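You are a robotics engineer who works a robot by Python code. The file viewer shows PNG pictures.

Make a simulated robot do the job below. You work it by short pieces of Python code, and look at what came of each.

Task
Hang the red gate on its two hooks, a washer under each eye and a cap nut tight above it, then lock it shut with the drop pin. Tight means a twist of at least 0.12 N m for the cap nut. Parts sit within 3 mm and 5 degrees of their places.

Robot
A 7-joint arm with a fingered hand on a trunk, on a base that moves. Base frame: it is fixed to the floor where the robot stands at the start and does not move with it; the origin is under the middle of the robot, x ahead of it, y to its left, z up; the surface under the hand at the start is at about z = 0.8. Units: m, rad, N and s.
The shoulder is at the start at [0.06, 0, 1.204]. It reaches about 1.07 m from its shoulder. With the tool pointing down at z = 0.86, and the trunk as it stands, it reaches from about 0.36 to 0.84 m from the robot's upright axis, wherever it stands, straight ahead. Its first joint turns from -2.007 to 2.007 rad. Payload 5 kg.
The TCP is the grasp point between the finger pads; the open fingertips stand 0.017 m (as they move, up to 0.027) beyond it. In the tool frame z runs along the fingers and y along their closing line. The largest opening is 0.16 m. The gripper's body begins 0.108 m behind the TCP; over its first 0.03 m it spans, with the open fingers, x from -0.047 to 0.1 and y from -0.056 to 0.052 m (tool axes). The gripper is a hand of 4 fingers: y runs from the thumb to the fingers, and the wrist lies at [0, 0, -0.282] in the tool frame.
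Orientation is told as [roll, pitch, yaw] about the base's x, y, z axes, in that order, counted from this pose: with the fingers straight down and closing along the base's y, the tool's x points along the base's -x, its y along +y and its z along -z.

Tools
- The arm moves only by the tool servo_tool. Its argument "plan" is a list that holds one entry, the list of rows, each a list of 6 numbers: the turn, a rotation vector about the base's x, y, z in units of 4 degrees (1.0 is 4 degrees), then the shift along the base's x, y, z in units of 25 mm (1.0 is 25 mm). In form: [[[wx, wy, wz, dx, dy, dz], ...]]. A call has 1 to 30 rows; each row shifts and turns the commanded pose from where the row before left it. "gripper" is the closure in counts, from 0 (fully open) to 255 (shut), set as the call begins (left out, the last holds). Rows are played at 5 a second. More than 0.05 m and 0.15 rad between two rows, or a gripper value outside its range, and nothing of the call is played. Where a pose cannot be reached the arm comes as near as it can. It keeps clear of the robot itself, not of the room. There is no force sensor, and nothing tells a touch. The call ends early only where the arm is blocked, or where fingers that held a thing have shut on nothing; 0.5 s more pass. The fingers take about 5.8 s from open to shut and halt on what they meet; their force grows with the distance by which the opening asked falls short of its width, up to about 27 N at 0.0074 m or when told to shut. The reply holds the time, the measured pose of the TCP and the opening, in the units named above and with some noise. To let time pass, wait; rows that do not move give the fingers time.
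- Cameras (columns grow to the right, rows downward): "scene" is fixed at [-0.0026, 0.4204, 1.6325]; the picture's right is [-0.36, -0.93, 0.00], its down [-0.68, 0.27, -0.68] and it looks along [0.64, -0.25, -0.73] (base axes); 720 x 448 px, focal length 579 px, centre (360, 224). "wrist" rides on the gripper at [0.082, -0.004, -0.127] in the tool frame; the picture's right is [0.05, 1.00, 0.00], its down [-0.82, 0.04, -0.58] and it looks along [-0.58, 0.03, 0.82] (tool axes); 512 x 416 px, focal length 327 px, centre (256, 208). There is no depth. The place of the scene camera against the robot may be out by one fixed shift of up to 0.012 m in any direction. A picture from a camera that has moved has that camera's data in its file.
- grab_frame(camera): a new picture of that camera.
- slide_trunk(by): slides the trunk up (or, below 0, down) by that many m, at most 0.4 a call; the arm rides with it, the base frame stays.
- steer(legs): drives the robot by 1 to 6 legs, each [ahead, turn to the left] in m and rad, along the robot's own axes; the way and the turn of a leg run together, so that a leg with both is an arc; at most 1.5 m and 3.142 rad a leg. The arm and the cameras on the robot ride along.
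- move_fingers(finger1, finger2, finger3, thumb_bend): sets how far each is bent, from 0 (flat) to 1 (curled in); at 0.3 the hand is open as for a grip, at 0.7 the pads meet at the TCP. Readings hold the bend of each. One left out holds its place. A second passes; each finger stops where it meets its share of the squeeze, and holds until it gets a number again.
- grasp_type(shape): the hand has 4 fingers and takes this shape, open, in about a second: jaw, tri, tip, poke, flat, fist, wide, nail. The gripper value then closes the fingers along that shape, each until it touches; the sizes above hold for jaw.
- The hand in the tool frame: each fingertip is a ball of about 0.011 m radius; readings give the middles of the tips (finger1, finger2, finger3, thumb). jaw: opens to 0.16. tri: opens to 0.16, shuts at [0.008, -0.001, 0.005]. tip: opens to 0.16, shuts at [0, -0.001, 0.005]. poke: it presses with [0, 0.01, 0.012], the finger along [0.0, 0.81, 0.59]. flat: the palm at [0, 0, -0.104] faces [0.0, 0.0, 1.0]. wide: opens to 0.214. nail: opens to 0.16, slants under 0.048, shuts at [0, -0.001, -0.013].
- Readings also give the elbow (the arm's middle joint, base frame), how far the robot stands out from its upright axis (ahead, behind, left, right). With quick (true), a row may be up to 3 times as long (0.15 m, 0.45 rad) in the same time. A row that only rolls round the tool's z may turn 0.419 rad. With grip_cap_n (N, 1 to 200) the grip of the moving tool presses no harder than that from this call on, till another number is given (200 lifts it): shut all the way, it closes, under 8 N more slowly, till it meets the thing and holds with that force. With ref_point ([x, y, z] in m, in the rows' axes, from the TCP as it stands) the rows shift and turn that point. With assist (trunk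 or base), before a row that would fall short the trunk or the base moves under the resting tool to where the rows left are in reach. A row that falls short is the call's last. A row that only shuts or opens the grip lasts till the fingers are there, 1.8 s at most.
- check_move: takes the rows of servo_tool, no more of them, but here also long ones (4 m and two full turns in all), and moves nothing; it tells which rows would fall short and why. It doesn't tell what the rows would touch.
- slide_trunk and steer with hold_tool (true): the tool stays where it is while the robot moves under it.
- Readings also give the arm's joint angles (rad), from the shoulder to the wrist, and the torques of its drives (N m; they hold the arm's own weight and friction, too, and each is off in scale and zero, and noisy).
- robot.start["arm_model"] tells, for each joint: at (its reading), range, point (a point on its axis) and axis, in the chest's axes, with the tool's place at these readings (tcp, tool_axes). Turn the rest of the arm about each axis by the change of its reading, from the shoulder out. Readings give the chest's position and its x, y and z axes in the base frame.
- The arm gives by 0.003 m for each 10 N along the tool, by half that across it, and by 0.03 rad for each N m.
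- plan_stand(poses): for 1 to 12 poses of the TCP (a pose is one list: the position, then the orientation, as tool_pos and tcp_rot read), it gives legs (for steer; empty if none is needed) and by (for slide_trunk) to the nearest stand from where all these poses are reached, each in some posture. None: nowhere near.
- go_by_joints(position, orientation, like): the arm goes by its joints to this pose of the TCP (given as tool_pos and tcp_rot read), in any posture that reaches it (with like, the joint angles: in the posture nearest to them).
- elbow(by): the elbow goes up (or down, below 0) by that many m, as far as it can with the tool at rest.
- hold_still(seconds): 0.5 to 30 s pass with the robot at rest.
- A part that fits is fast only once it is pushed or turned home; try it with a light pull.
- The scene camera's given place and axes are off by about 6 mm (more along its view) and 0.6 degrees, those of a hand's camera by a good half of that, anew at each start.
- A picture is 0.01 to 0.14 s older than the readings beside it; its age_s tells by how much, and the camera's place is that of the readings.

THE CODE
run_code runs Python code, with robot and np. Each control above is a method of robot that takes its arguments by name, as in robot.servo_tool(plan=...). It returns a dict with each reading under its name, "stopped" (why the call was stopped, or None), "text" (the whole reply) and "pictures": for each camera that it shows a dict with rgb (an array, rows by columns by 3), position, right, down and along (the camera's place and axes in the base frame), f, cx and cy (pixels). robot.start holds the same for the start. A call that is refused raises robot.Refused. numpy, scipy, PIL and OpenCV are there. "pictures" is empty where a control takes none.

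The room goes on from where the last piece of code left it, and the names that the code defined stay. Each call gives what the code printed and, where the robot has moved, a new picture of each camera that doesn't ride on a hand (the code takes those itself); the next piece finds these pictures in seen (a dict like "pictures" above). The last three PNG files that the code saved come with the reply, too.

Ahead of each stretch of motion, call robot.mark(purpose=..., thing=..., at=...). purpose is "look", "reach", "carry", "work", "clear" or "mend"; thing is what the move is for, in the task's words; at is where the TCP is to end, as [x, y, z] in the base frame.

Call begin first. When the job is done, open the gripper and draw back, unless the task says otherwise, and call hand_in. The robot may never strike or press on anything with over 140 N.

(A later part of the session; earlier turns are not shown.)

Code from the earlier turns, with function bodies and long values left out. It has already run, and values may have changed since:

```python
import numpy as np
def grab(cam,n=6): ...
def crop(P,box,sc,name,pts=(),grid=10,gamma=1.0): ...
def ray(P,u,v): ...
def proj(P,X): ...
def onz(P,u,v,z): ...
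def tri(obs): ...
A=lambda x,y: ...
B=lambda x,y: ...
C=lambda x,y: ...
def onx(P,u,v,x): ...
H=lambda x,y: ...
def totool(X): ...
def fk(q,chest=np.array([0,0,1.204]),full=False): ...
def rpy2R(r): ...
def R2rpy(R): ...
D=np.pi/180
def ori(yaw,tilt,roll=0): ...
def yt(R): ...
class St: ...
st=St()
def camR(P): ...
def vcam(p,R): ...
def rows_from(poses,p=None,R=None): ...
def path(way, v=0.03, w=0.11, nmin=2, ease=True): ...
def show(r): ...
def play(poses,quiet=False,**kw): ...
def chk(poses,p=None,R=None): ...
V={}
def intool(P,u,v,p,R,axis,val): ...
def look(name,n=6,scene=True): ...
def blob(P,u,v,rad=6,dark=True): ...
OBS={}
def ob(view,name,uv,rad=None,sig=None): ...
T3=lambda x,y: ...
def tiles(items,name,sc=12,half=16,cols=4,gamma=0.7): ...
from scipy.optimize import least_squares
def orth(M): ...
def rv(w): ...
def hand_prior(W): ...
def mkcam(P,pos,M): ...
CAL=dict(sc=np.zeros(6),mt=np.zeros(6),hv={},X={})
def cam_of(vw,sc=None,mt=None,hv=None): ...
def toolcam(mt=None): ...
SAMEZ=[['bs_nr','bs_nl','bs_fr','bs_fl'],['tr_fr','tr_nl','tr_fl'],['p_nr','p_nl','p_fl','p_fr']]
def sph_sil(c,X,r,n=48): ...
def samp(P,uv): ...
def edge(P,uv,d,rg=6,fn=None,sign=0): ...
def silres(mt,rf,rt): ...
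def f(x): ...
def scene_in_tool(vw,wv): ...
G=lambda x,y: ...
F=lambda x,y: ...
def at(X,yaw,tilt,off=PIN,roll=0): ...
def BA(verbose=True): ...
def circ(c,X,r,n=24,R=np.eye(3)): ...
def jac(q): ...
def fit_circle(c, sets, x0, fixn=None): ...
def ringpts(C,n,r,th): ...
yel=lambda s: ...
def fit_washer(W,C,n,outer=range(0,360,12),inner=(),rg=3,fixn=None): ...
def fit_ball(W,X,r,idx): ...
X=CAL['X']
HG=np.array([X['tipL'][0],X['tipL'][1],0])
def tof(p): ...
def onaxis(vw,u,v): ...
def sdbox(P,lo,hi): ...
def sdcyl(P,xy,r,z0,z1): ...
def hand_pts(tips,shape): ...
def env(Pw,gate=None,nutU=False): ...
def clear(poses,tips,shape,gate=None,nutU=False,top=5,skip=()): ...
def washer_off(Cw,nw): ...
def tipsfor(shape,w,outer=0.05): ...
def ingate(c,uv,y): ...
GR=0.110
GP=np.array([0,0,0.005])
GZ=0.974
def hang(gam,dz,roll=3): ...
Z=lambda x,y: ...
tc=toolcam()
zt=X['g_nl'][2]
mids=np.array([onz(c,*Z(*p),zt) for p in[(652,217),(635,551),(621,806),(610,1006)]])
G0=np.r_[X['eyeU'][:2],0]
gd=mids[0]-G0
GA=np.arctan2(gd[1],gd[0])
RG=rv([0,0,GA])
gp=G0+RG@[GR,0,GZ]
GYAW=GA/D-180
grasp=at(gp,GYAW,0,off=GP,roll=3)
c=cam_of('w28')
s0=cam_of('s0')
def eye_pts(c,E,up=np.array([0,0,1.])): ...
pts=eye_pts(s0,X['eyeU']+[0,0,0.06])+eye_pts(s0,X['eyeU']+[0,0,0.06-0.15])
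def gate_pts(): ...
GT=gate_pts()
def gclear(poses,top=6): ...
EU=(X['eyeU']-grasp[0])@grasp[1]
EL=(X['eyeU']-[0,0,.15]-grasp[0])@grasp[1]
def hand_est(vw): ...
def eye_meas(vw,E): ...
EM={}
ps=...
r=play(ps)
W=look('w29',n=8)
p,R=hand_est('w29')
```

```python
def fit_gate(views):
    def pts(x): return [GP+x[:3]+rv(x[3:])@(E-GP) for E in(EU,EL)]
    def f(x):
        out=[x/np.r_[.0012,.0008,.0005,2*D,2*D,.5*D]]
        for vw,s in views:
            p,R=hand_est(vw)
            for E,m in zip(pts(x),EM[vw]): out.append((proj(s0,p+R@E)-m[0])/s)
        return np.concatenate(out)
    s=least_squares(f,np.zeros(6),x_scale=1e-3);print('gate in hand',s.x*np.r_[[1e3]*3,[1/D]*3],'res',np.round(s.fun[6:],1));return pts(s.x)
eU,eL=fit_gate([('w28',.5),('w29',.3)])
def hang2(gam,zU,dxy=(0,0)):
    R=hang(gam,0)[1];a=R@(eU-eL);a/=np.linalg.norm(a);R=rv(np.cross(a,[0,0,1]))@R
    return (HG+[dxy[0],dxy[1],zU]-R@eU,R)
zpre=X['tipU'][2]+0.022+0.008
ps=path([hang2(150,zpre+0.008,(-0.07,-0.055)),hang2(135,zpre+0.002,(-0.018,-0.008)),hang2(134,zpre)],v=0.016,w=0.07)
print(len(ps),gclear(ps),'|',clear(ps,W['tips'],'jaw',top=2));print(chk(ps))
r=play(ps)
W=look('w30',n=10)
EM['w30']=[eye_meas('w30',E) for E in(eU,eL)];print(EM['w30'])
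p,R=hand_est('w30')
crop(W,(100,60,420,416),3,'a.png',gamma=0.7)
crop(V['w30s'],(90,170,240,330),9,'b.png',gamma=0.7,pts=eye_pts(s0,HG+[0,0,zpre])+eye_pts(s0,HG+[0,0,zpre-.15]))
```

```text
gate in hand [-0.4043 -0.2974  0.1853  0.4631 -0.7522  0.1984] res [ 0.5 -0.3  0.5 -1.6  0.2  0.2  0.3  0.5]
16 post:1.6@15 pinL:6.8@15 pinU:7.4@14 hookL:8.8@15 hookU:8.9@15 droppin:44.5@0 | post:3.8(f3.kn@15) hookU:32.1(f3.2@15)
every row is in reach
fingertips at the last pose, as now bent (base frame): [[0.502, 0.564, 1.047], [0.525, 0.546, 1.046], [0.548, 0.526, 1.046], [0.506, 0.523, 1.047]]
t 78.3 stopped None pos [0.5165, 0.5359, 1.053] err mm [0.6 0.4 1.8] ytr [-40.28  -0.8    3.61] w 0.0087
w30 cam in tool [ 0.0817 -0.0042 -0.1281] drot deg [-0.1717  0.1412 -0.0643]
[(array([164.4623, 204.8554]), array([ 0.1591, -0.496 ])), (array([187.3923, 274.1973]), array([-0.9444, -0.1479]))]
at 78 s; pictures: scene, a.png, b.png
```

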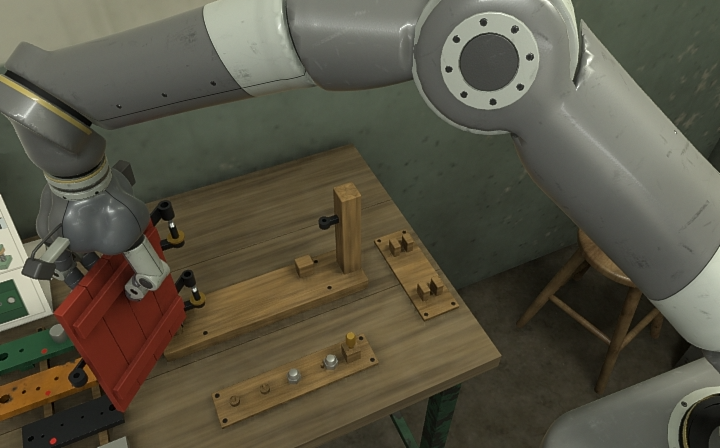

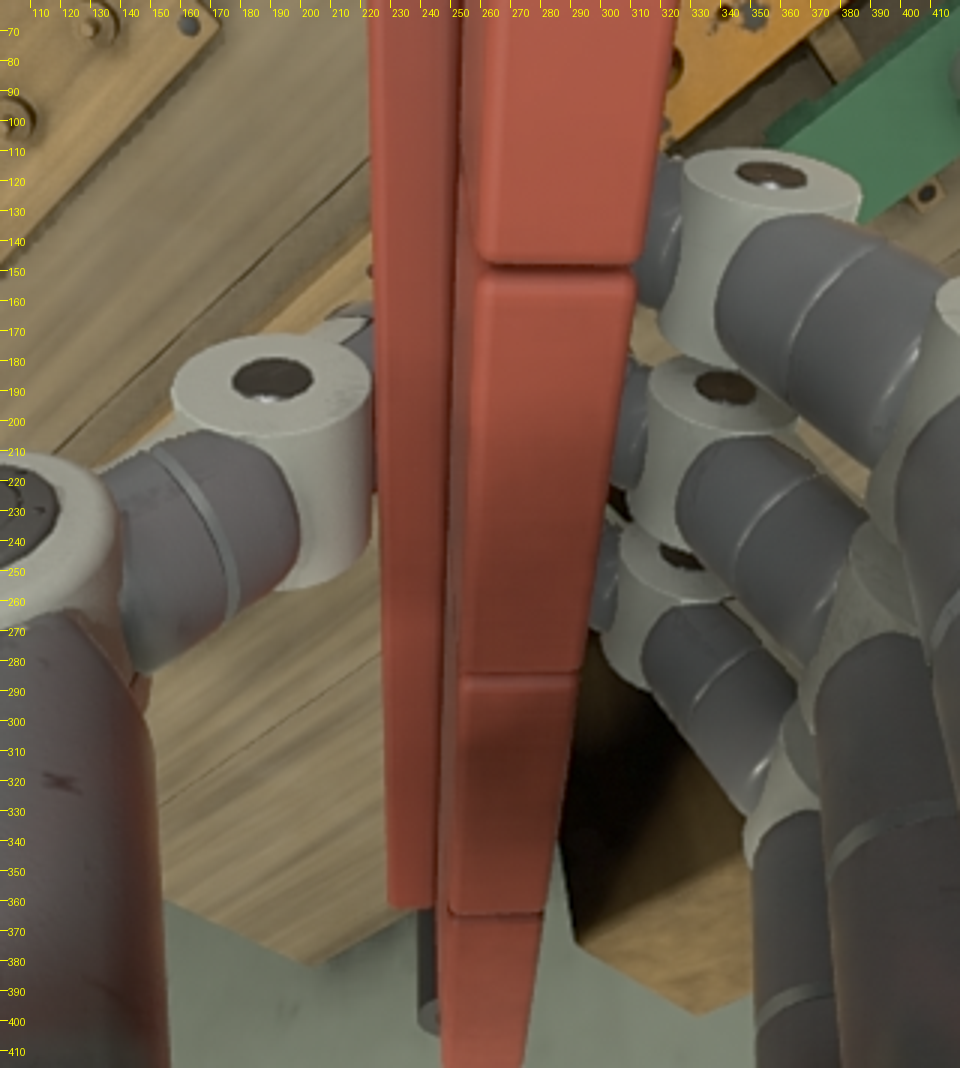

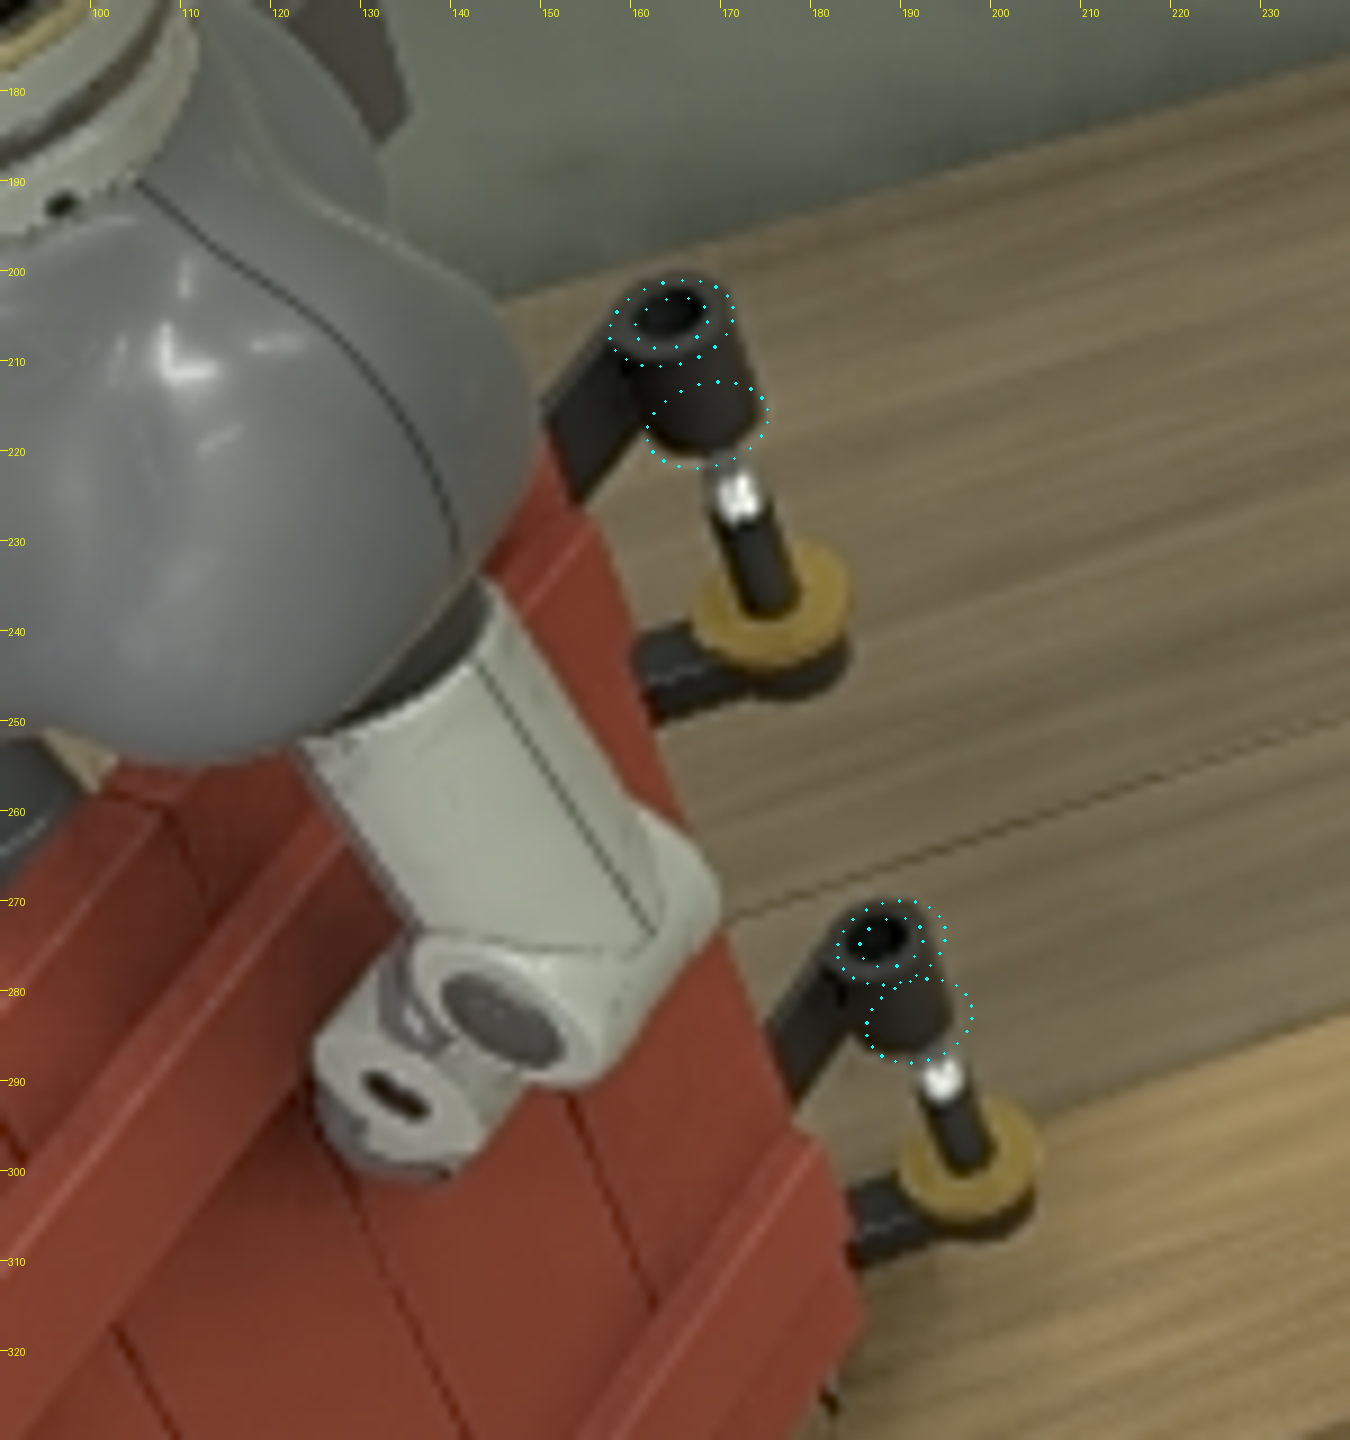

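```python
p,R=hand_est('w30');print((p-st.p)*1e3,(cam_of('w30')['H'][0]-st.p)*1e3,yt(R),yt(st.R))
for dz in(0,0.001,0.002):
    print(dz,[np.round((onz(s0,*m[0],z+dz)-HG)[:2]*1e3,1) for m,z in zip(EM['w30'],(zpre,zpre-.15))])
eU2,eL2=fit_gate([('w29',.8),('w30',.25)])
print((p+R@eU2-HG-[0,0,zpre])*1e3,(p+R@eL2-HG-[0,0,zpre-.15])*1e3)
# plank seams in the hand camera: gate top pose in the tool
def seams(vw):
    g=V[vw]['rgb'][...,0];out=[]
    for v0,u0 in((148,285),(283,274),(365,265)):
        col=g[v0-9:v0+9,u0-6:u0+6].mean(1);i=col.argmin();w=np.clip(np.median(col)-col,0,None)[max(i-2,0):i+3];out.append(round(v0-9+.5+(w*np.arange(max(i-2,0),i+3)[:len(w)]).sum()/w.sum(),1))
    return out
for vw in('w27','w28','w29','w30'): print(vw,seams(vw))
for l in st.log[-8:]:
    rr=l[2];pp,RR=fk(np.array(rr['joint angles']),np.zeros(3));Cx=np.array(rr['chest axes']).T;print(np.round((Cx@pp+rr['chest position']-l[0])*1e3,1),np.round((rr['tool_pos']-l[0])*1e3,1))
```

```text
[0.4172 0.372  1.0174] [0.5344 0.544  2.0348] [-40.2423  -0.8706   3.696 ] [-40.2341  -0.7398   3.4646]
0 [array([ 2.1, -0.1]), array([2. , 2.2])]
0.001 [array([ 1. , -0.2]), array([1.1, 2.1])]
0.002 [array([-0.1, -0.3]), array([0.2, 2.1])]
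gate in hand [-0.8984  0.016  -0.1999  0.0146 -0.4373  0.0067] res [ 0.7 -0.2 -0.4 -0.8 -0.2  0.7  0.3 -0. ]
[ 1.1506 -0.0204  0.5752] [1.4355 2.0753 0.5901]
w27 [np.float64(151.0), np.float64(286.9), np.float64(366.5)]
w28 [np.float64(144.1), np.float64(282.8), np.float64(365.8)]
w29 [np.float64(147.0), np.float64(284.2), np.float64(366.0)]
w30 [np.float64(149.6), np.float64(284.6), np.float64(365.9)]
[-0.3  2.   0.9] [0.5 1.3 0.5]
[ 0.4  2.4 -0.1] [1.6 1.1 0.6]
[-0.3  1.6  0.1] [ 0.8  0.4 -0.5]
[0.5 0.8 1.2] [ 1.   1.  -0.3]
[0.1 0.4 0.4] [ 0.9  1.1 -0.7]
[-0.3  0.8  0.9] [1.1 0.2 0.7]
[-0.1  1.4  1. ] [0.5 1.4 0.7]
[-0.2  1.2  1.9] [0.6 0.4 1.8]
at 78 s; pictures: none, as the robot has not moved
```

```python
def nudge(dU,dL,dz):
    dU=np.r_[dU,0]*1e-3;dL=np.r_[dL,0]*1e-3
    w=np.cross([0,0,-1.],dL-dU)/0.15;c=st.p+st.R@eU;R=rv(w)@st.R
    return (c+dU+[0,0,dz]-R@eU,R)
def eyes_now(vw):
    EM[vw]=[eye_meas(vw,E) for E in(eU2,eL2)];z=(st.p+st.R@eU)[2]+0.001
    print('eye top z %.4f'%z,[np.round((onz(s0,*m[0],zz)-HG)[:2]*1e3,1) for m,zz in zip(EM[vw],(z,z-.15))],'z if on axis',[onaxis('s0',*m[0]) for m in EM[vw]],seams(vw))
    return z
r=play(path([nudge([-1,0.1],[-1.2,-2.1],-0.007)],v=0.004))
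W=look('w31',n=10);z=eyes_now('w31')
crop(V['w31s'],(130,185,230,320),9,'b.png',gamma=0.7,pts=eye_pts(s0,HG+[0,0,z])+eye_pts(s0,HG+[0,0,z-.15]))
```

```text
t 79.4 stopped None pos [0.516, 0.5346, 1.044] err mm [ 1.2 -0.4  0.8] ytr [-40.22  -0.46   2.58] w 0.0087
w31 cam in tool [ 0.0827 -0.0044 -0.1268] drot deg [-0.0868 -0.0206  0.0466]
eye top z 1.0832 [array([-2. , -0.6]), array([-2.8, -1.3])] z if on axis [(np.float64(0.0005), np.float64(1.0812)), (np.float64(0.0011), np.float64(0.9297))] [np.float64(149.8), np.float64(284.9), np.float64(365.9)]
at 79 s; pictures: scene, b.png
```

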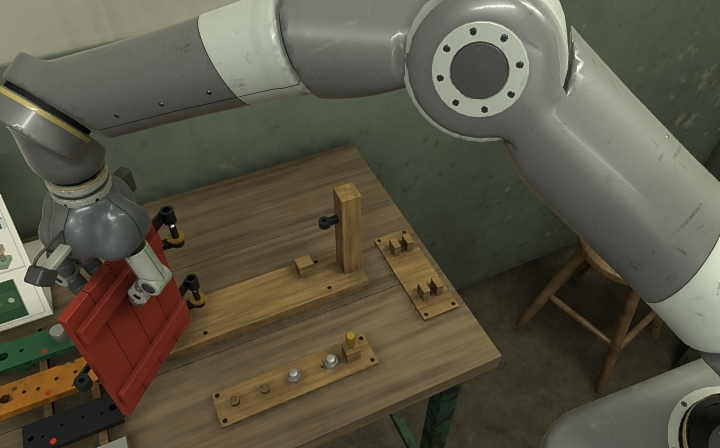

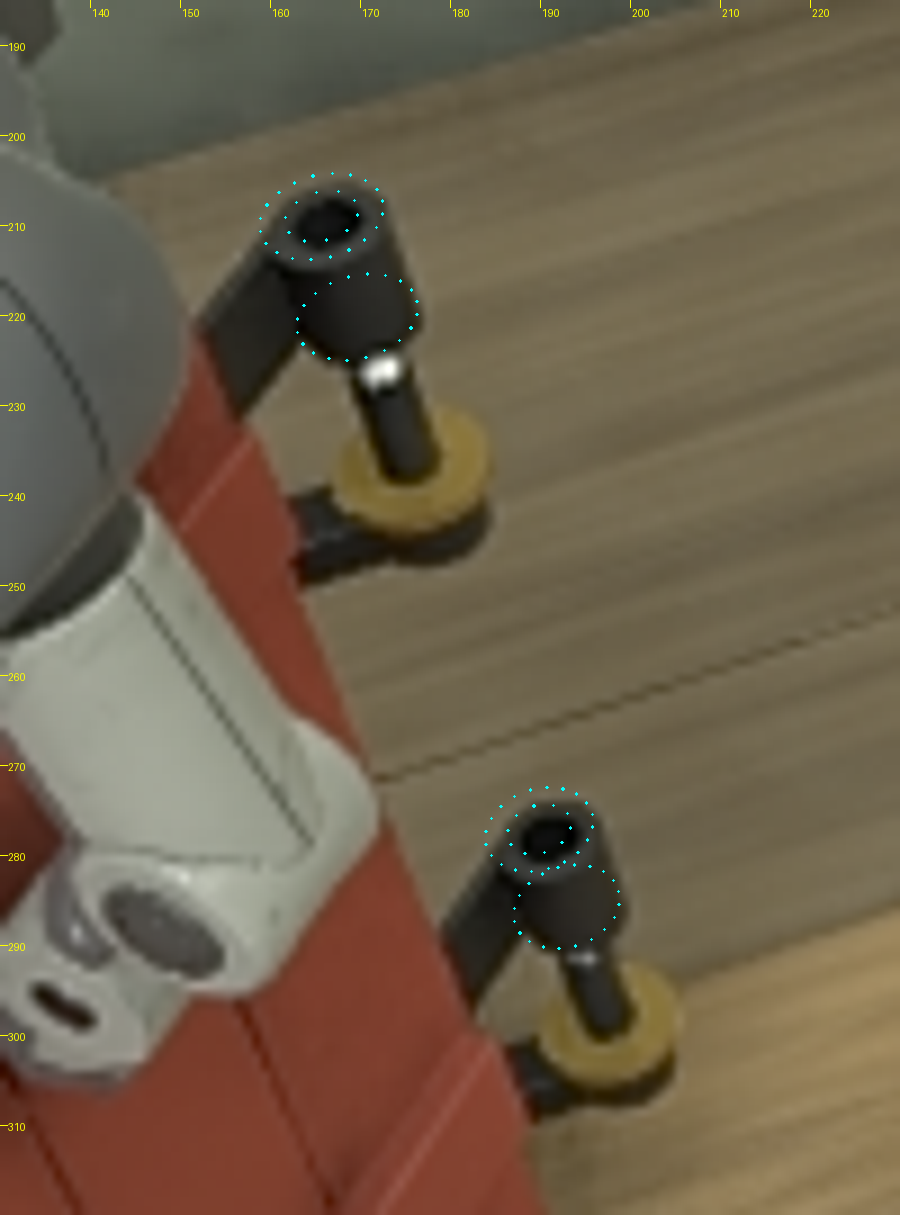

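```python
r=play([(st.p+[0.001,0.0007,0],st.R),(st.p+[0.001,0.0007,-0.002],st.R),(st.p+[0.001,0.0007,-0.0045],st.R),(st.p+[0.001,0.0007,-0.007],st.R)])
print(r['joint torques'],r['chest position'],st.log[-2][2]['joint torques'],st.log[-2][2]['chest position'])
W=look('w32',n=10);z=eyes_now('w32')
crop(V['w32s'],(130,185,230,320),9,'b.png',gamma=0.7,pts=eye_pts(s0,HG+[0,0,z])+eye_pts(s0,HG+[0,0,z-.15]))
```

```text
t 80.7 stopped None pos [0.517, 0.5351, 1.0364] err mm [ 1.2 -0.6  0.2] ytr [-40.34  -0.4    2.69] w 0.0087
[-1.45, -33.34, 3.75, -12.97, 0.1, -0.03, 0.1] [-0.0001, 0.0012, 1.2037] [-1.47, -33.89, 3.77, -13.35, 0.13, -0.04, 0.2] [-0.0001, 0.0012, 1.2036]
w32 cam in tool [ 0.083  -0.0049 -0.1289] drot deg [-0.0505  0.002  -0.0708]
eye top z 1.0762 [array([-1.2, -0.2]), array([-1.5, -0.7])] z if on axis [(np.float64(0.0001), np.float64(1.075)), (np.float64(0.0005), np.float64(0.9243))] [np.float64(149.7), np.float64(284.9), np.float64(365.9)]
at 81 s; pictures: scene, b.png
```

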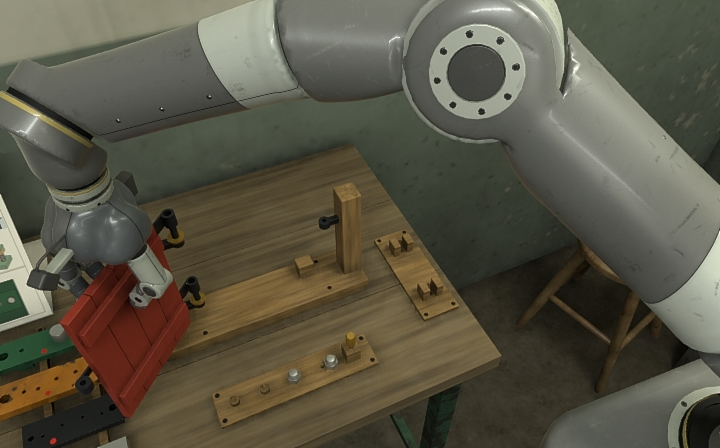

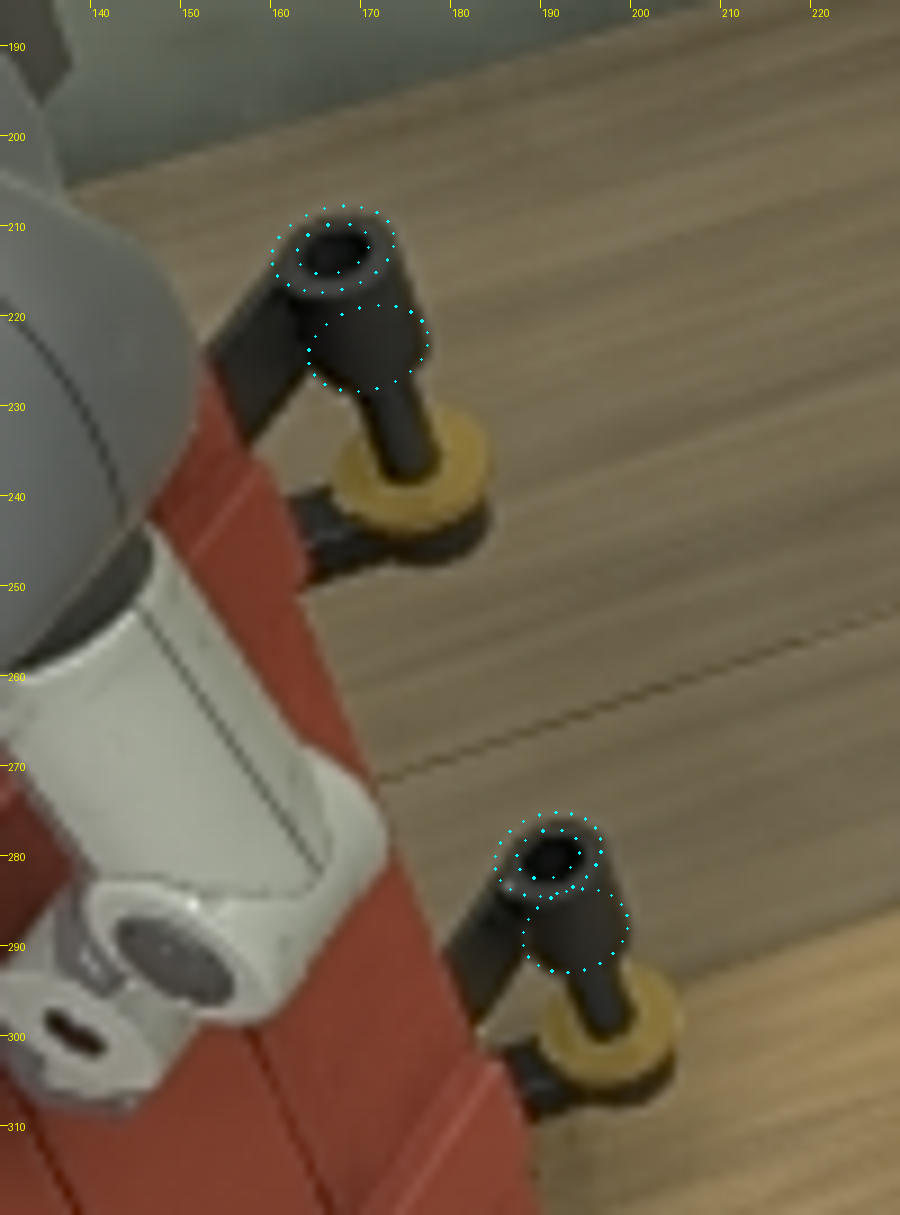

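```python
print('washer L top',onaxis('w19',170+620/7,120+405/7))
r=play(path([(st.p+[0.0001,0.0002,-0.010],st.R)],v=0.005))
W=look('w33',n=4);z=eyes_now('w33');print(r['joint torques'])
if abs(seams('w33')[1]-284.9)<2 and abs(seams('w33')[2]-365.9)<1.5:
    r=play(path([(st.p+[0,0,-0.0157],st.R)],v=0.005))
    W=look('w34',n=8);z=eyes_now('w34');print(r['joint torques'],r['chest position'])
    crop(V['w34s'],(130,185,230,320),9,'b.png',gamma=0.7)
```

```text
washer L top (np.float64(0.0001), np.float64(0.8765))
t 81.8 stopped None pos [0.5161, 0.5355, 1.0279] err mm [ 0.2 -0.4  1.7] ytr [-40.45  -0.4    2.64] w 0.0086
w33 cam in tool [ 0.0816 -0.0043 -0.1269] drot deg [-0.0372  0.0029 -0.1639]
eye top z 1.0662 [array([0. , 0.1]), array([0.5, 0.5])] z if on axis [(np.float64(0.0001), np.float64(1.0662)), (np.float64(0.0005), np.float64(0.9169))] [np.float64(149.0), np.float64(284.6), np.float64(365.9)]
[-2.02, -34.17, 3.86, -12.92, 0.11, -0.23, 0.23]
t 83.0 stopped None pos [0.516, 0.5353, 1.0119] err mm [ 0.1 -0.6  1.4] ytr [-40.45  -0.4    2.64] w 0.0086
w34 cam in tool [ 0.0819 -0.005  -0.1282] drot deg [-0.1498  0.0397 -0.1477]
eye top z 1.0505 [array([-12. ,   6.5]), array([-11.4,   8.3])] z if on axis [(np.float64(0.0077), np.float64(1.0391)), (np.float64(0.0094), np.float64(0.8873))] [np.float64(148.9), np.float64(284.6), np.float64(365.9)]
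[-0.39, -34.33, 4.22, -12.7, 0.17, -0.24, 0.17] [-0.0, 0.0013, 1.2036]
at 83 s; pictures: scene, b.png
```

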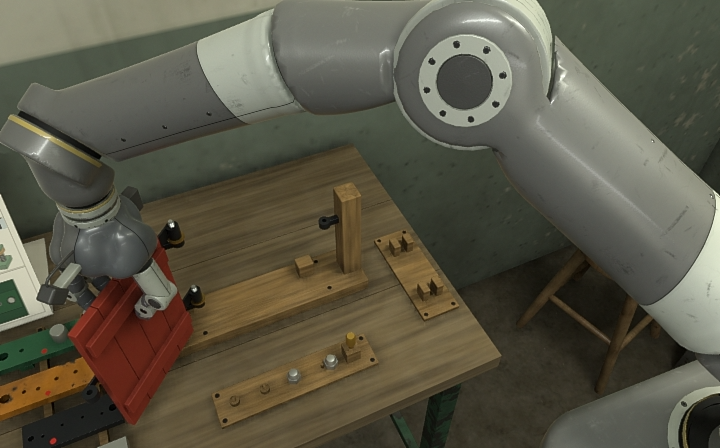

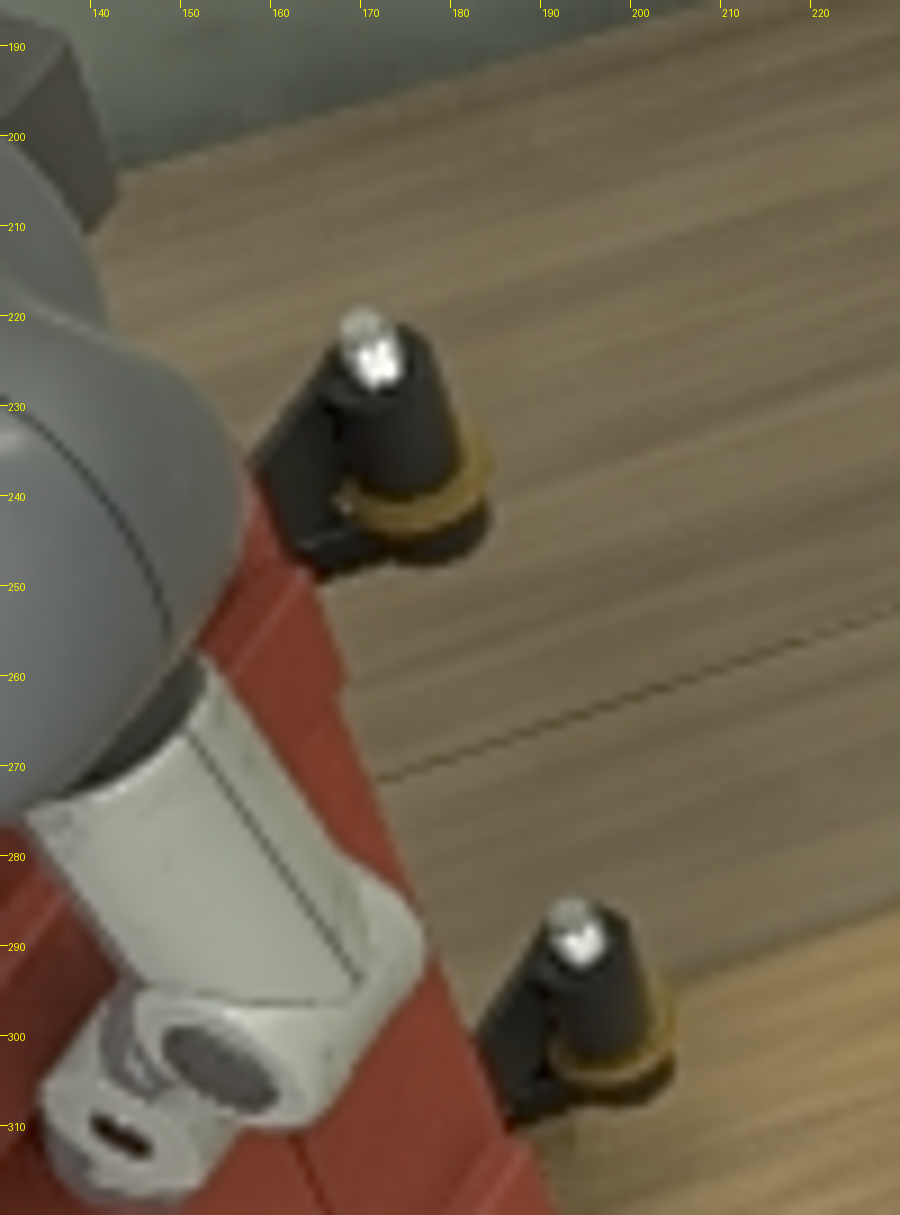

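```python
r=play([(st.p+[0,0,-0.0021],st.R)])
print(r['joint torques'],r['chest position'])
W=look('w35',n=4);print(seams('w35'))
for w in(0.005,0.015,0.034):
    for sh in(0,0.01,0.02):
        print(w,sh,clear([(st.p+st.R@[sh,0,0],st.R)],tipsfor('jaw',w),'jaw',top=2))
```

```text
t 83.7 stopped None pos [0.5148, 0.5355, 1.011] err mm [-1.1 -0.4  2.6] ytr [-40.39  -0.4    2.64] w 0.0087
[-0.7, -32.82, 2.69, -11.85, -0.15, -0.25, 0.23] [-0.0004, 0.0012, 1.2037]
w35 cam in tool [ 0.0807 -0.0038 -0.1267] drot deg [-0.0508 -0.0204 -0.0587]
[np.float64(146.8), np.float64(283.5), np.float64(366.0)]
0.005 0 post:3.6(f3.0@0) hookU:30.3(f3.kn@0)
0.005 0.01 post:12.7(f3.kn@0) hookU:40.3(f3.kn@0)
0.005 0.02 post:22.5(f3.kn@0) hookU:50.3(f3.kn@0)
0.015 0 post:2.2(f3.kn@0) hookU:31.0(f3.kn@0)
0.015 0.01 post:12.1(f3.kn@0) hookU:40.8(f3.kn@0)
0.015 0.02 post:22.1(f3.kn@0) hookU:50.7(f3.kn@0)
0.034 0 post:3.3(f3.kn@0) hookU:32.7(f3.2@0)
0.034 0.01 post:12.4(f3.kn@0) hookU:42.5(f3.2@0)
0.034 0.02 post:22.3(f3.kn@0) hookU:52.3(f3.kn@0)
at 84 s; pictures: scene
```

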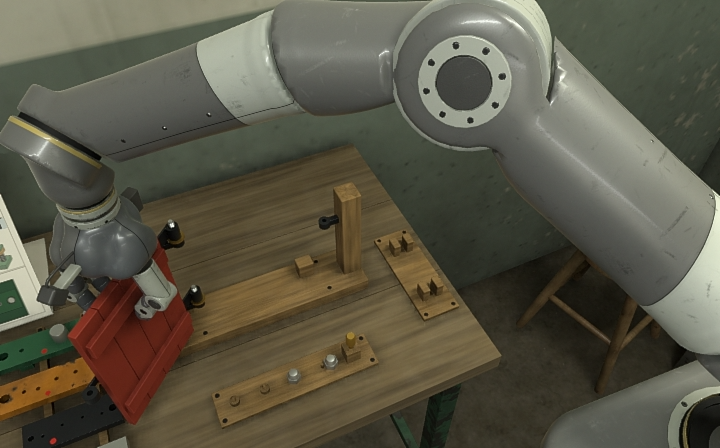

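```python
up=at([0.47,0.50,1.125],-15,3,off=GP)
robot.mark(purpose='clear',thing='red gate',at=[float(x) for x in up[0]])
r=play([(st.p,st.R)],gripper=186)
sh=st.R@[0.015,-0.002,0];sh[2]=0
ps=path([(st.p+sh*0.7+[0,0,0.03],st.R),(st.p+sh+[0,0,0.098],st.R),up],v=0.02,w=0.12)
print(clear(ps,r['fingertips'],'jaw',gate=134))
r=play(ps)
Sg=grab('scene',6);V['g1s']=Sg
c3=cam_of('w3');c4=cam_of('w4');nL=X['nutL']
for c,uv in[(c3,(150+213/6,30+218/6)),(c3,(150+91/6,30+290/6)),(c3,(150+434/6,30+388/6)),(c4,(150+13/6,110+95/6)),(c4,(150+386/6,110+190/6)),(c4,(150+150/6,110+32/6))]:
    d=onz(c,*uv,nL[2]-0.008)-nL;print(np.linalg.norm(d[:2]),(np.arctan2(d[1],d[0])/D)%60)
ob('s0','nutR',(215+1039/9,325+299/9),sig=0.4);ob('w1','nutR',T3(940,147),sig=0.5);ob('w0','nutR',C(980,99),sig=0.5)
print(tri([(cam_of(v),*OBS[(v,'nutR')][0]) for v in('s0','w1','w0')]))
tiles([('w1',T3(939,141),14),('w0',C(972,95),14),('s0',(331,362),14),('w1',T3(1049,217),14)],'a.png',sc=14,half=14)
```

```text
t 85.0 stopped None pos [0.5152, 0.535, 1.011] err mm [-0.7 -0.9  2.6] ytr [-40.39  -0.52   2.64] w 0.0431
post:7.2(f3.kn@0) gate:7.3(f4.2@0) strap:32.4(f3.2@0) hookU:37.2(f3.2@0) eyeU:68.1(f3.2@0)
t 87.7 stopped None pos [0.4712, 0.4997, 1.1307] err mm [ 1.5 -0.4  0.7] ytr [-15.24   3.09   0.11] w 0.0432
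0.011148064730628748 3.8095196712305324
0.011429401731251376 4.916571960762049
0.011682733010524242 3.223582773956011
0.011318028495191803 4.797930893685887
0.0117425928162619 1.4591090563269518
0.01098655018502874 0.9110761260528761
(array([0.4494, 0.2915, 0.8268]), [array([0.2, 0.1]), array([0.2, 0.2]), array([-0.1,  0.1])])
at 88 s; pictures: scene, a.png
```

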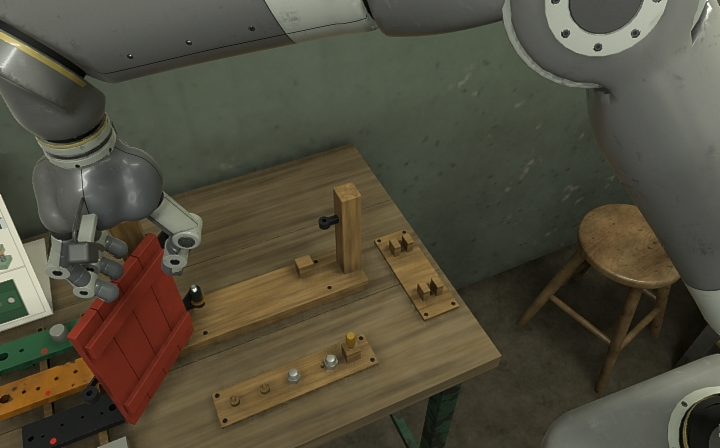

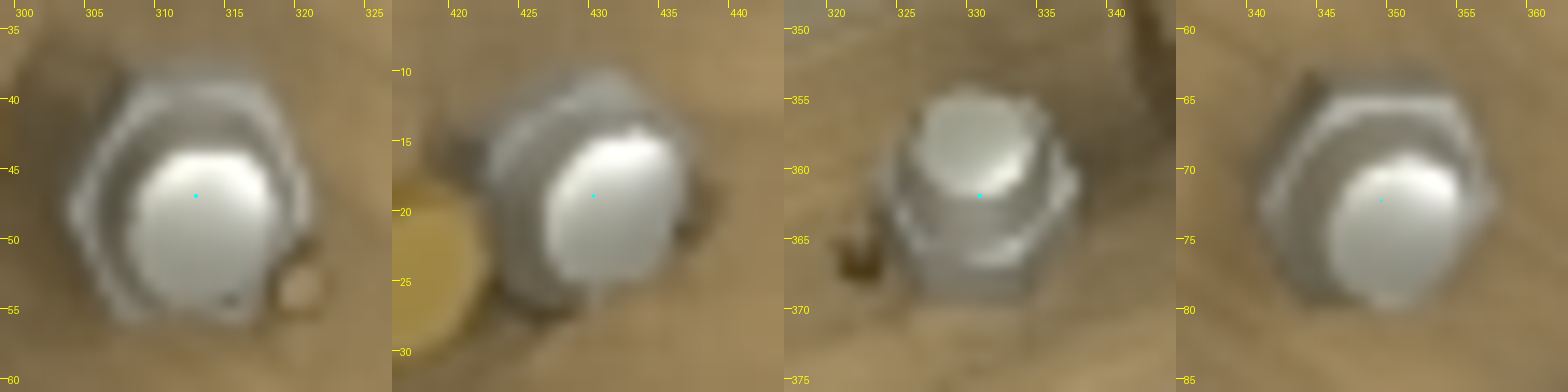

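```python
X['nutR']=np.array([0.4497,0.2915,0.8261])
_env=env
EXTRA={'nutR':True}
def env(Pw,gate=None,nutU=False):
    E=_env(Pw,gate,nutU)
    if EXTRA.get('nutR'): E['nutR']=sdcyl(Pw,X['nutR'][:2],.011,.8,.8262)
    return E
NP=np.array([0,-0.0018,-0.013])
def nutpose(xy,z,yaw,tilt,f=0.004,roll=-2,lat=0):
    # ball centres at height z, nut axis f ahead of them
    return at([xy[0]-f*np.cos(yaw*D)-lat*np.sin(yaw*D),xy[1]-f*np.sin(yaw*D)+lat*np.cos(yaw*D),z],yaw,tilt,off=NP,roll=roll)
g1=nutpose(nL,0.8215,63.8,38)
for w,o in((0.034,0.02),(0.017,0.15)): print(clear([g1],tipsfor('nail',w,o),'nail',gate=134))
robot.mark(purpose='reach',thing='cap nut',at=[float(x) for x in g1[0]])
r=robot.grasp_type(shape='nail')
pre=nutpose(nL,0.846,63.8,36)
ps=path([at([0.445,0.41,1.10],15,8,off=NP),at([0.44,0.36,0.96],52,22,off=NP),pre],v=0.018,w=0.09)
print(len(ps),clear(ps[:12],r['fingertips'],'nail',gate=134),'|',clear(ps[12:],tipsfor('nail',0.07),'nail',gate=134));print(chk(ps))
r=play(ps,gripper=202)
print(r['fingertips'],r['joint angles'])
W=look('w36',scene=False);c=cam_of('w36')
def nutpts(c,top,ang,R=np.eye(3)):
    out=list(circ(c,top,0.0064,16,R))
    for dz in(0.008,0.019):
        out+=[proj(c,np.array(top)+R@[0.01155*np.cos((ang+60*k)*D),0.01155*np.sin((ang+60*k)*D),-dz]) for k in range(6)]
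    return out
crop(W,(130,0,390,260),5,'a.png',gamma=0.6,pts=nutpts(c,nL,3.8)+nutpts(c,X['nutR'],3.8))
```

```text
tray:1.9(f2.2@0) table:5.9(f1.2@0) droppin:7.8(body@0) nutR:16.4(f4.kn@0) base:61.9(f4.kn@0)
table:-9.2(f1.2@0) tray:2.1(f2.2@0) droppin:7.8(body@0) nutR:14.6(f4.kn@0) base:65.3(f4.kn@0)
22 gate:28.5(f2.2@2) post:84.2(f3.kn@0) keeper:110.8(f4.2@11) strap:118.2(f2.2@2) postR:121.0(f4.2@11) | table:15.4(f1.2@9) tray:27.8(f2.2@9) droppin:30.2(body@9) nutR:31.9(f4.kn@9) base:68.0(f4.2@9)
every row is in reach
fingertips at the last pose, as now bent (base frame): [[0.325, 0.386, 0.824], [0.37, 0.403, 0.828], [0.349, 0.429, 0.859], [0.528, 0.32, 0.833]]
t 93.4 stopped None pos [0.4489, 0.3578, 0.8355] err mm [1.4 0.3 0.1] ytr [63.83 35.92 -2.01] w 0.0331
[[0.0298, 0.1239, -0.0134], [0.0002, 0.0275, -0.0115], [-0.0297, 0.1196, -0.01], [-0.0008, -0.0292, -0.0147]] [-0.843, 0.798, -0.239, 2.276, -0.44, -0.74, -1.108]
w36 cam in tool [ 0.0821 -0.004  -0.1292] drot deg [ 0.0621  0.1197 -0.0944]
at 93 s; pictures: scene, a.png
```

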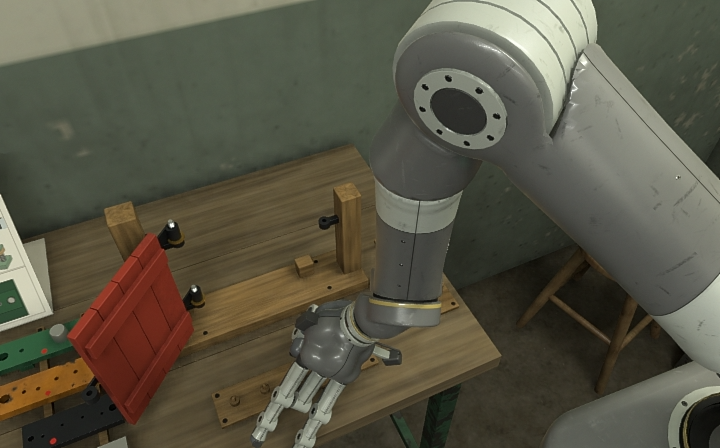

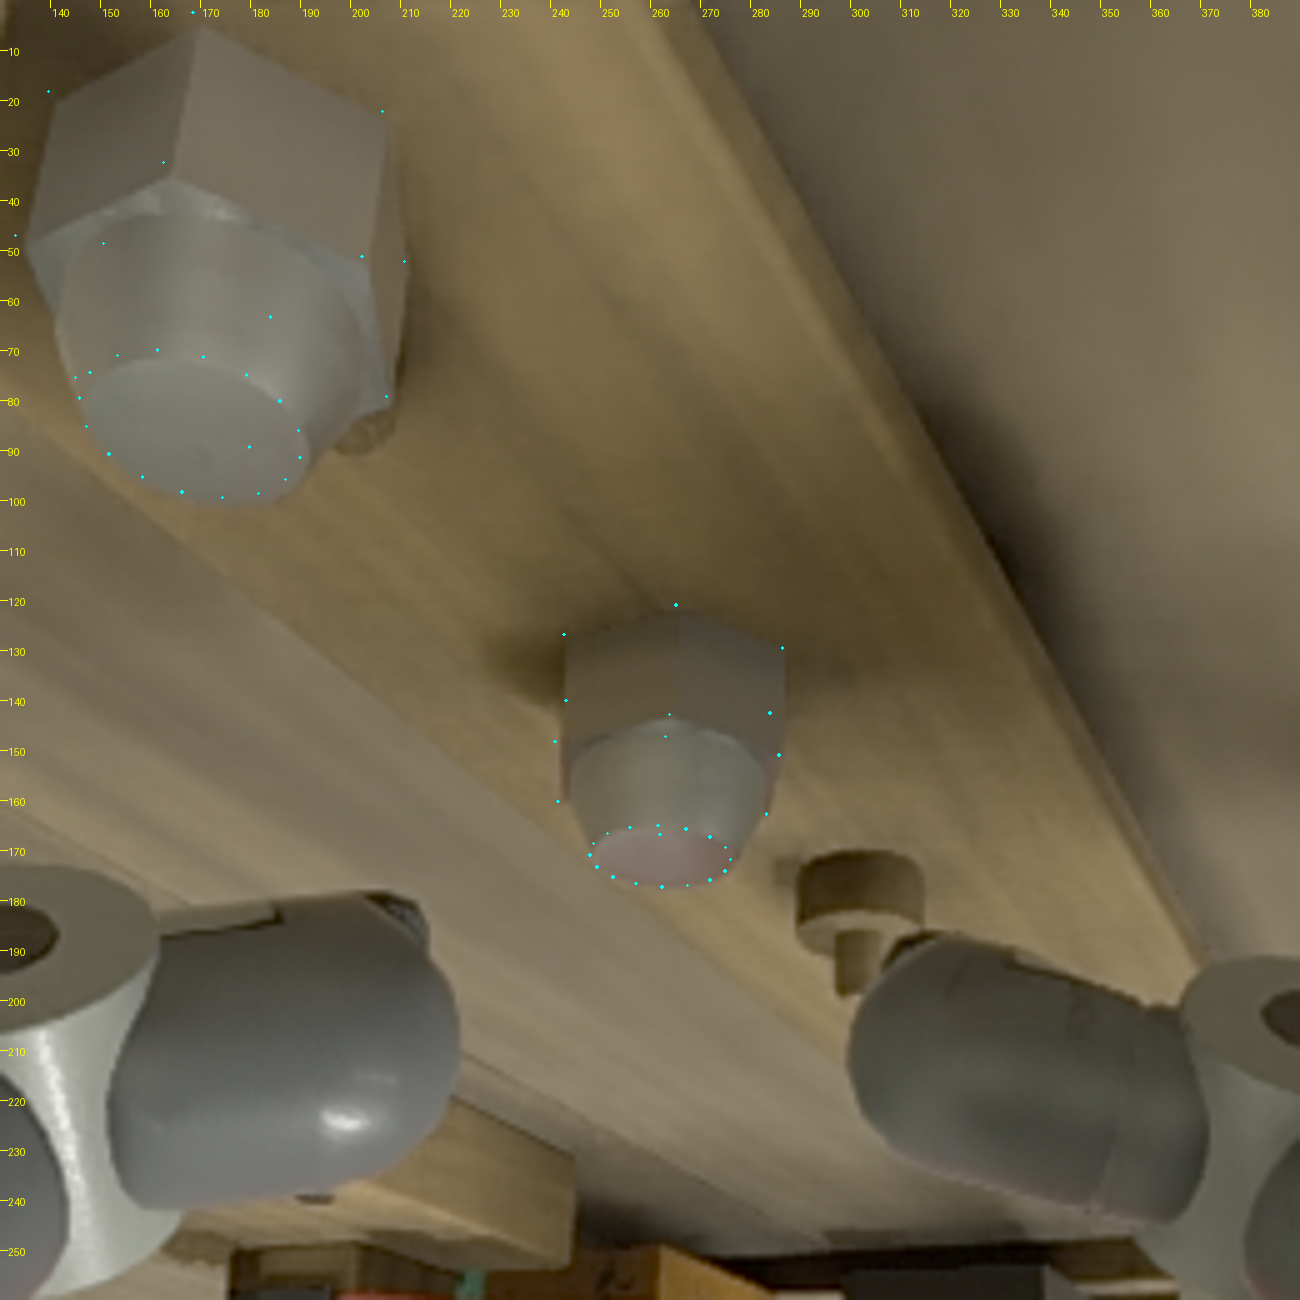

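```python
Z=lambda x,y:(130+x/5,y/5)
ob('w36','nutL',Z(663,858),sig=0.4);ob('w36','nutR',Z(197,433),sig=0.5);ob('w36','base_nl',Z(574,1248),sig=0.6)
g1=nutpose(nL-[0.0004,0,0],0.8212,63.8,38)
r=play(path([g1],v=0.008))
r=play([g1]*8,gripper=255,grip_cap_n=4)
print(r['fingertips'],r['bend'],r['chest position'])
W=look('w37',scene=False);c=cam_of('w37')
crop(W,(180,140,340,260),8,'a.png',gamma=0.55,pts=nutpts(c,nL,3.8))
```

```text
t 94.6 stopped None pos [0.447, 0.3585, 0.811] err mm [-0.2  0.6  0.1] ytr [63.54 37.93 -1.78] w 0.0331
t 97.2 stopped None pos [0.446, 0.3576, 0.811] err mm [-1.2 -0.3  0.1] ytr [63.54 37.93 -1.66] w 0.0141
[[0.0303, 0.111, -0.0055], [0.0004, 0.0156, -0.0122], [-0.0294, 0.1086, -0.0026], [0.0005, -0.0229, -0.0139]] [0.14, 0.72, 0.15, 0.55] [-0.0006, 0.001, 1.2043]
w37 cam in tool [ 0.0802 -0.0048 -0.1277] drot deg [ 0.0127  0.0591 -0.168 ]
at 97 s; pictures: scene, a.png
```

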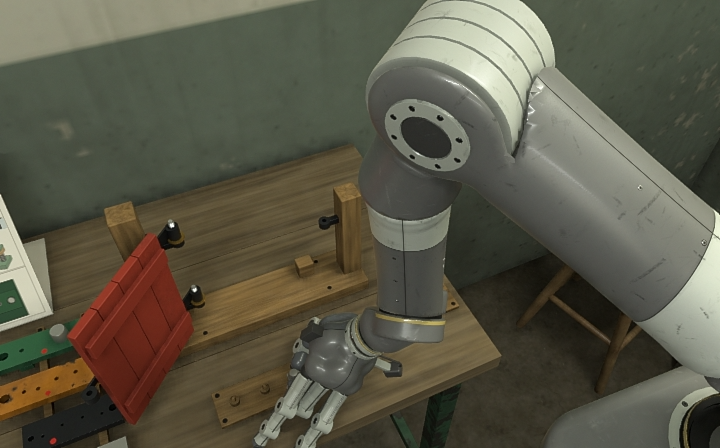

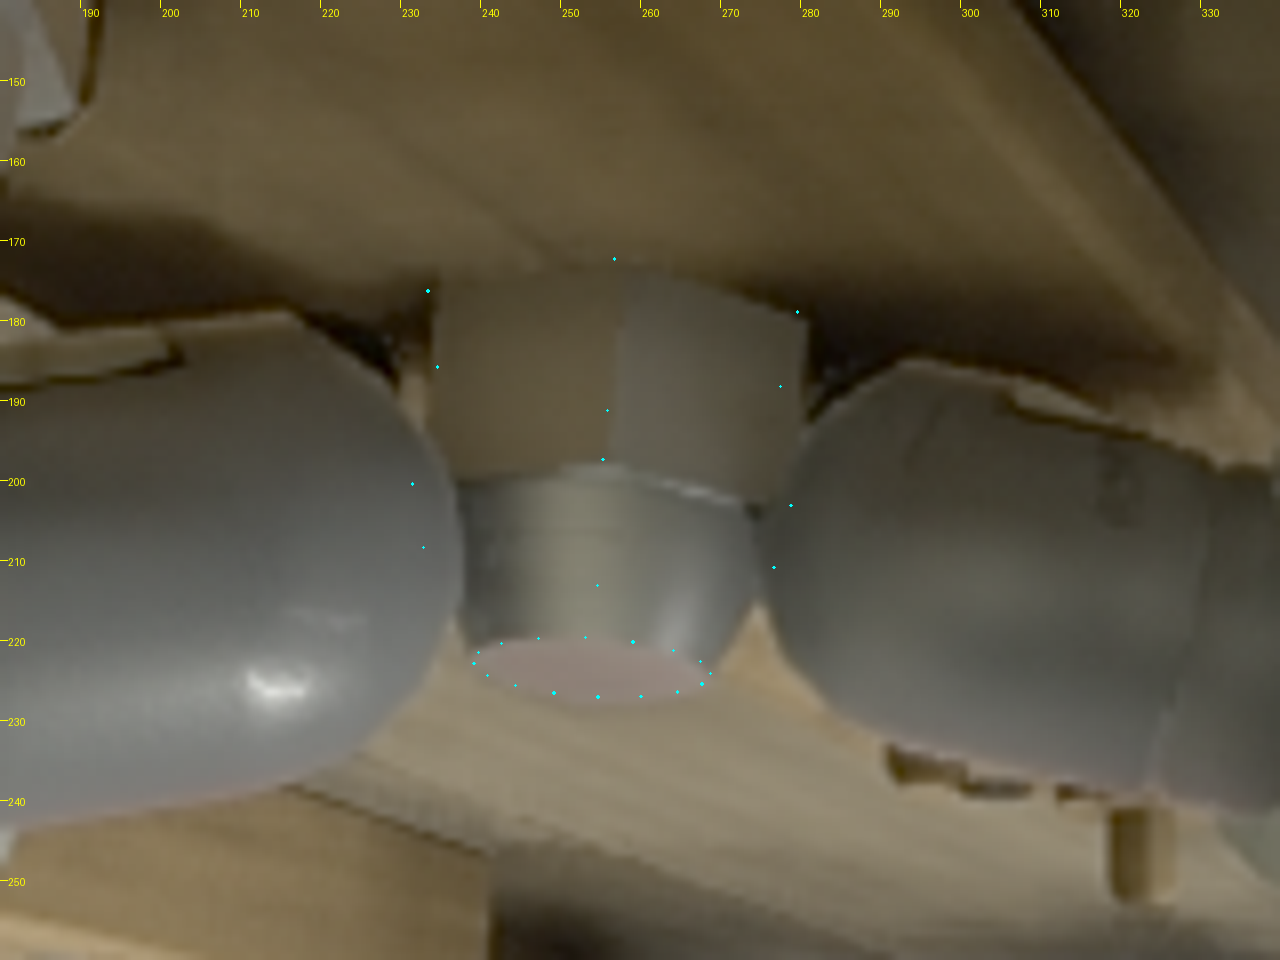

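```python
tL=X['tipL'];tU=X['tipU']
robot.mark(purpose='carry',thing='cap nut',at=[float(x) for x in nutpose(tL,0.918,141,38)[0]])
p37,R37=c['H'];NT0=R37.T@(nL-p37);NR0=R37.T@rv([0,0,3.8*D]);print(NT0)
r=play(path([(st.p+[0,0,0.007],st.R)],v=0.007))
print(r['fingertips'],r['bend'])
W=look('w38',scene=False)
crop(W,(180,140,340,260),8,'a.png',gamma=0.55,pts=nutpts(tc,NT0,0,NR0))
```

```text
[-0.0062 -0.0027 -0.0137]
t 98.3 stopped None pos [0.4465, 0.3575, 0.8188] err mm [-0.7 -0.4  0.9] ytr [63.77 37.82 -1.78] w 0.0122
[[0.0297, 0.1109, -0.0042], [-0.0005, 0.0144, -0.0122], [-0.0311, 0.1062, -0.0007], [0.0005, -0.0219, -0.0142]] [0.14, 0.73, 0.17, 0.56]
w38 cam in tool [ 0.0814 -0.003  -0.1283] drot deg [ 0.0422  0.0508 -0.0634]
at 98 s; pictures: scene, a.png
```

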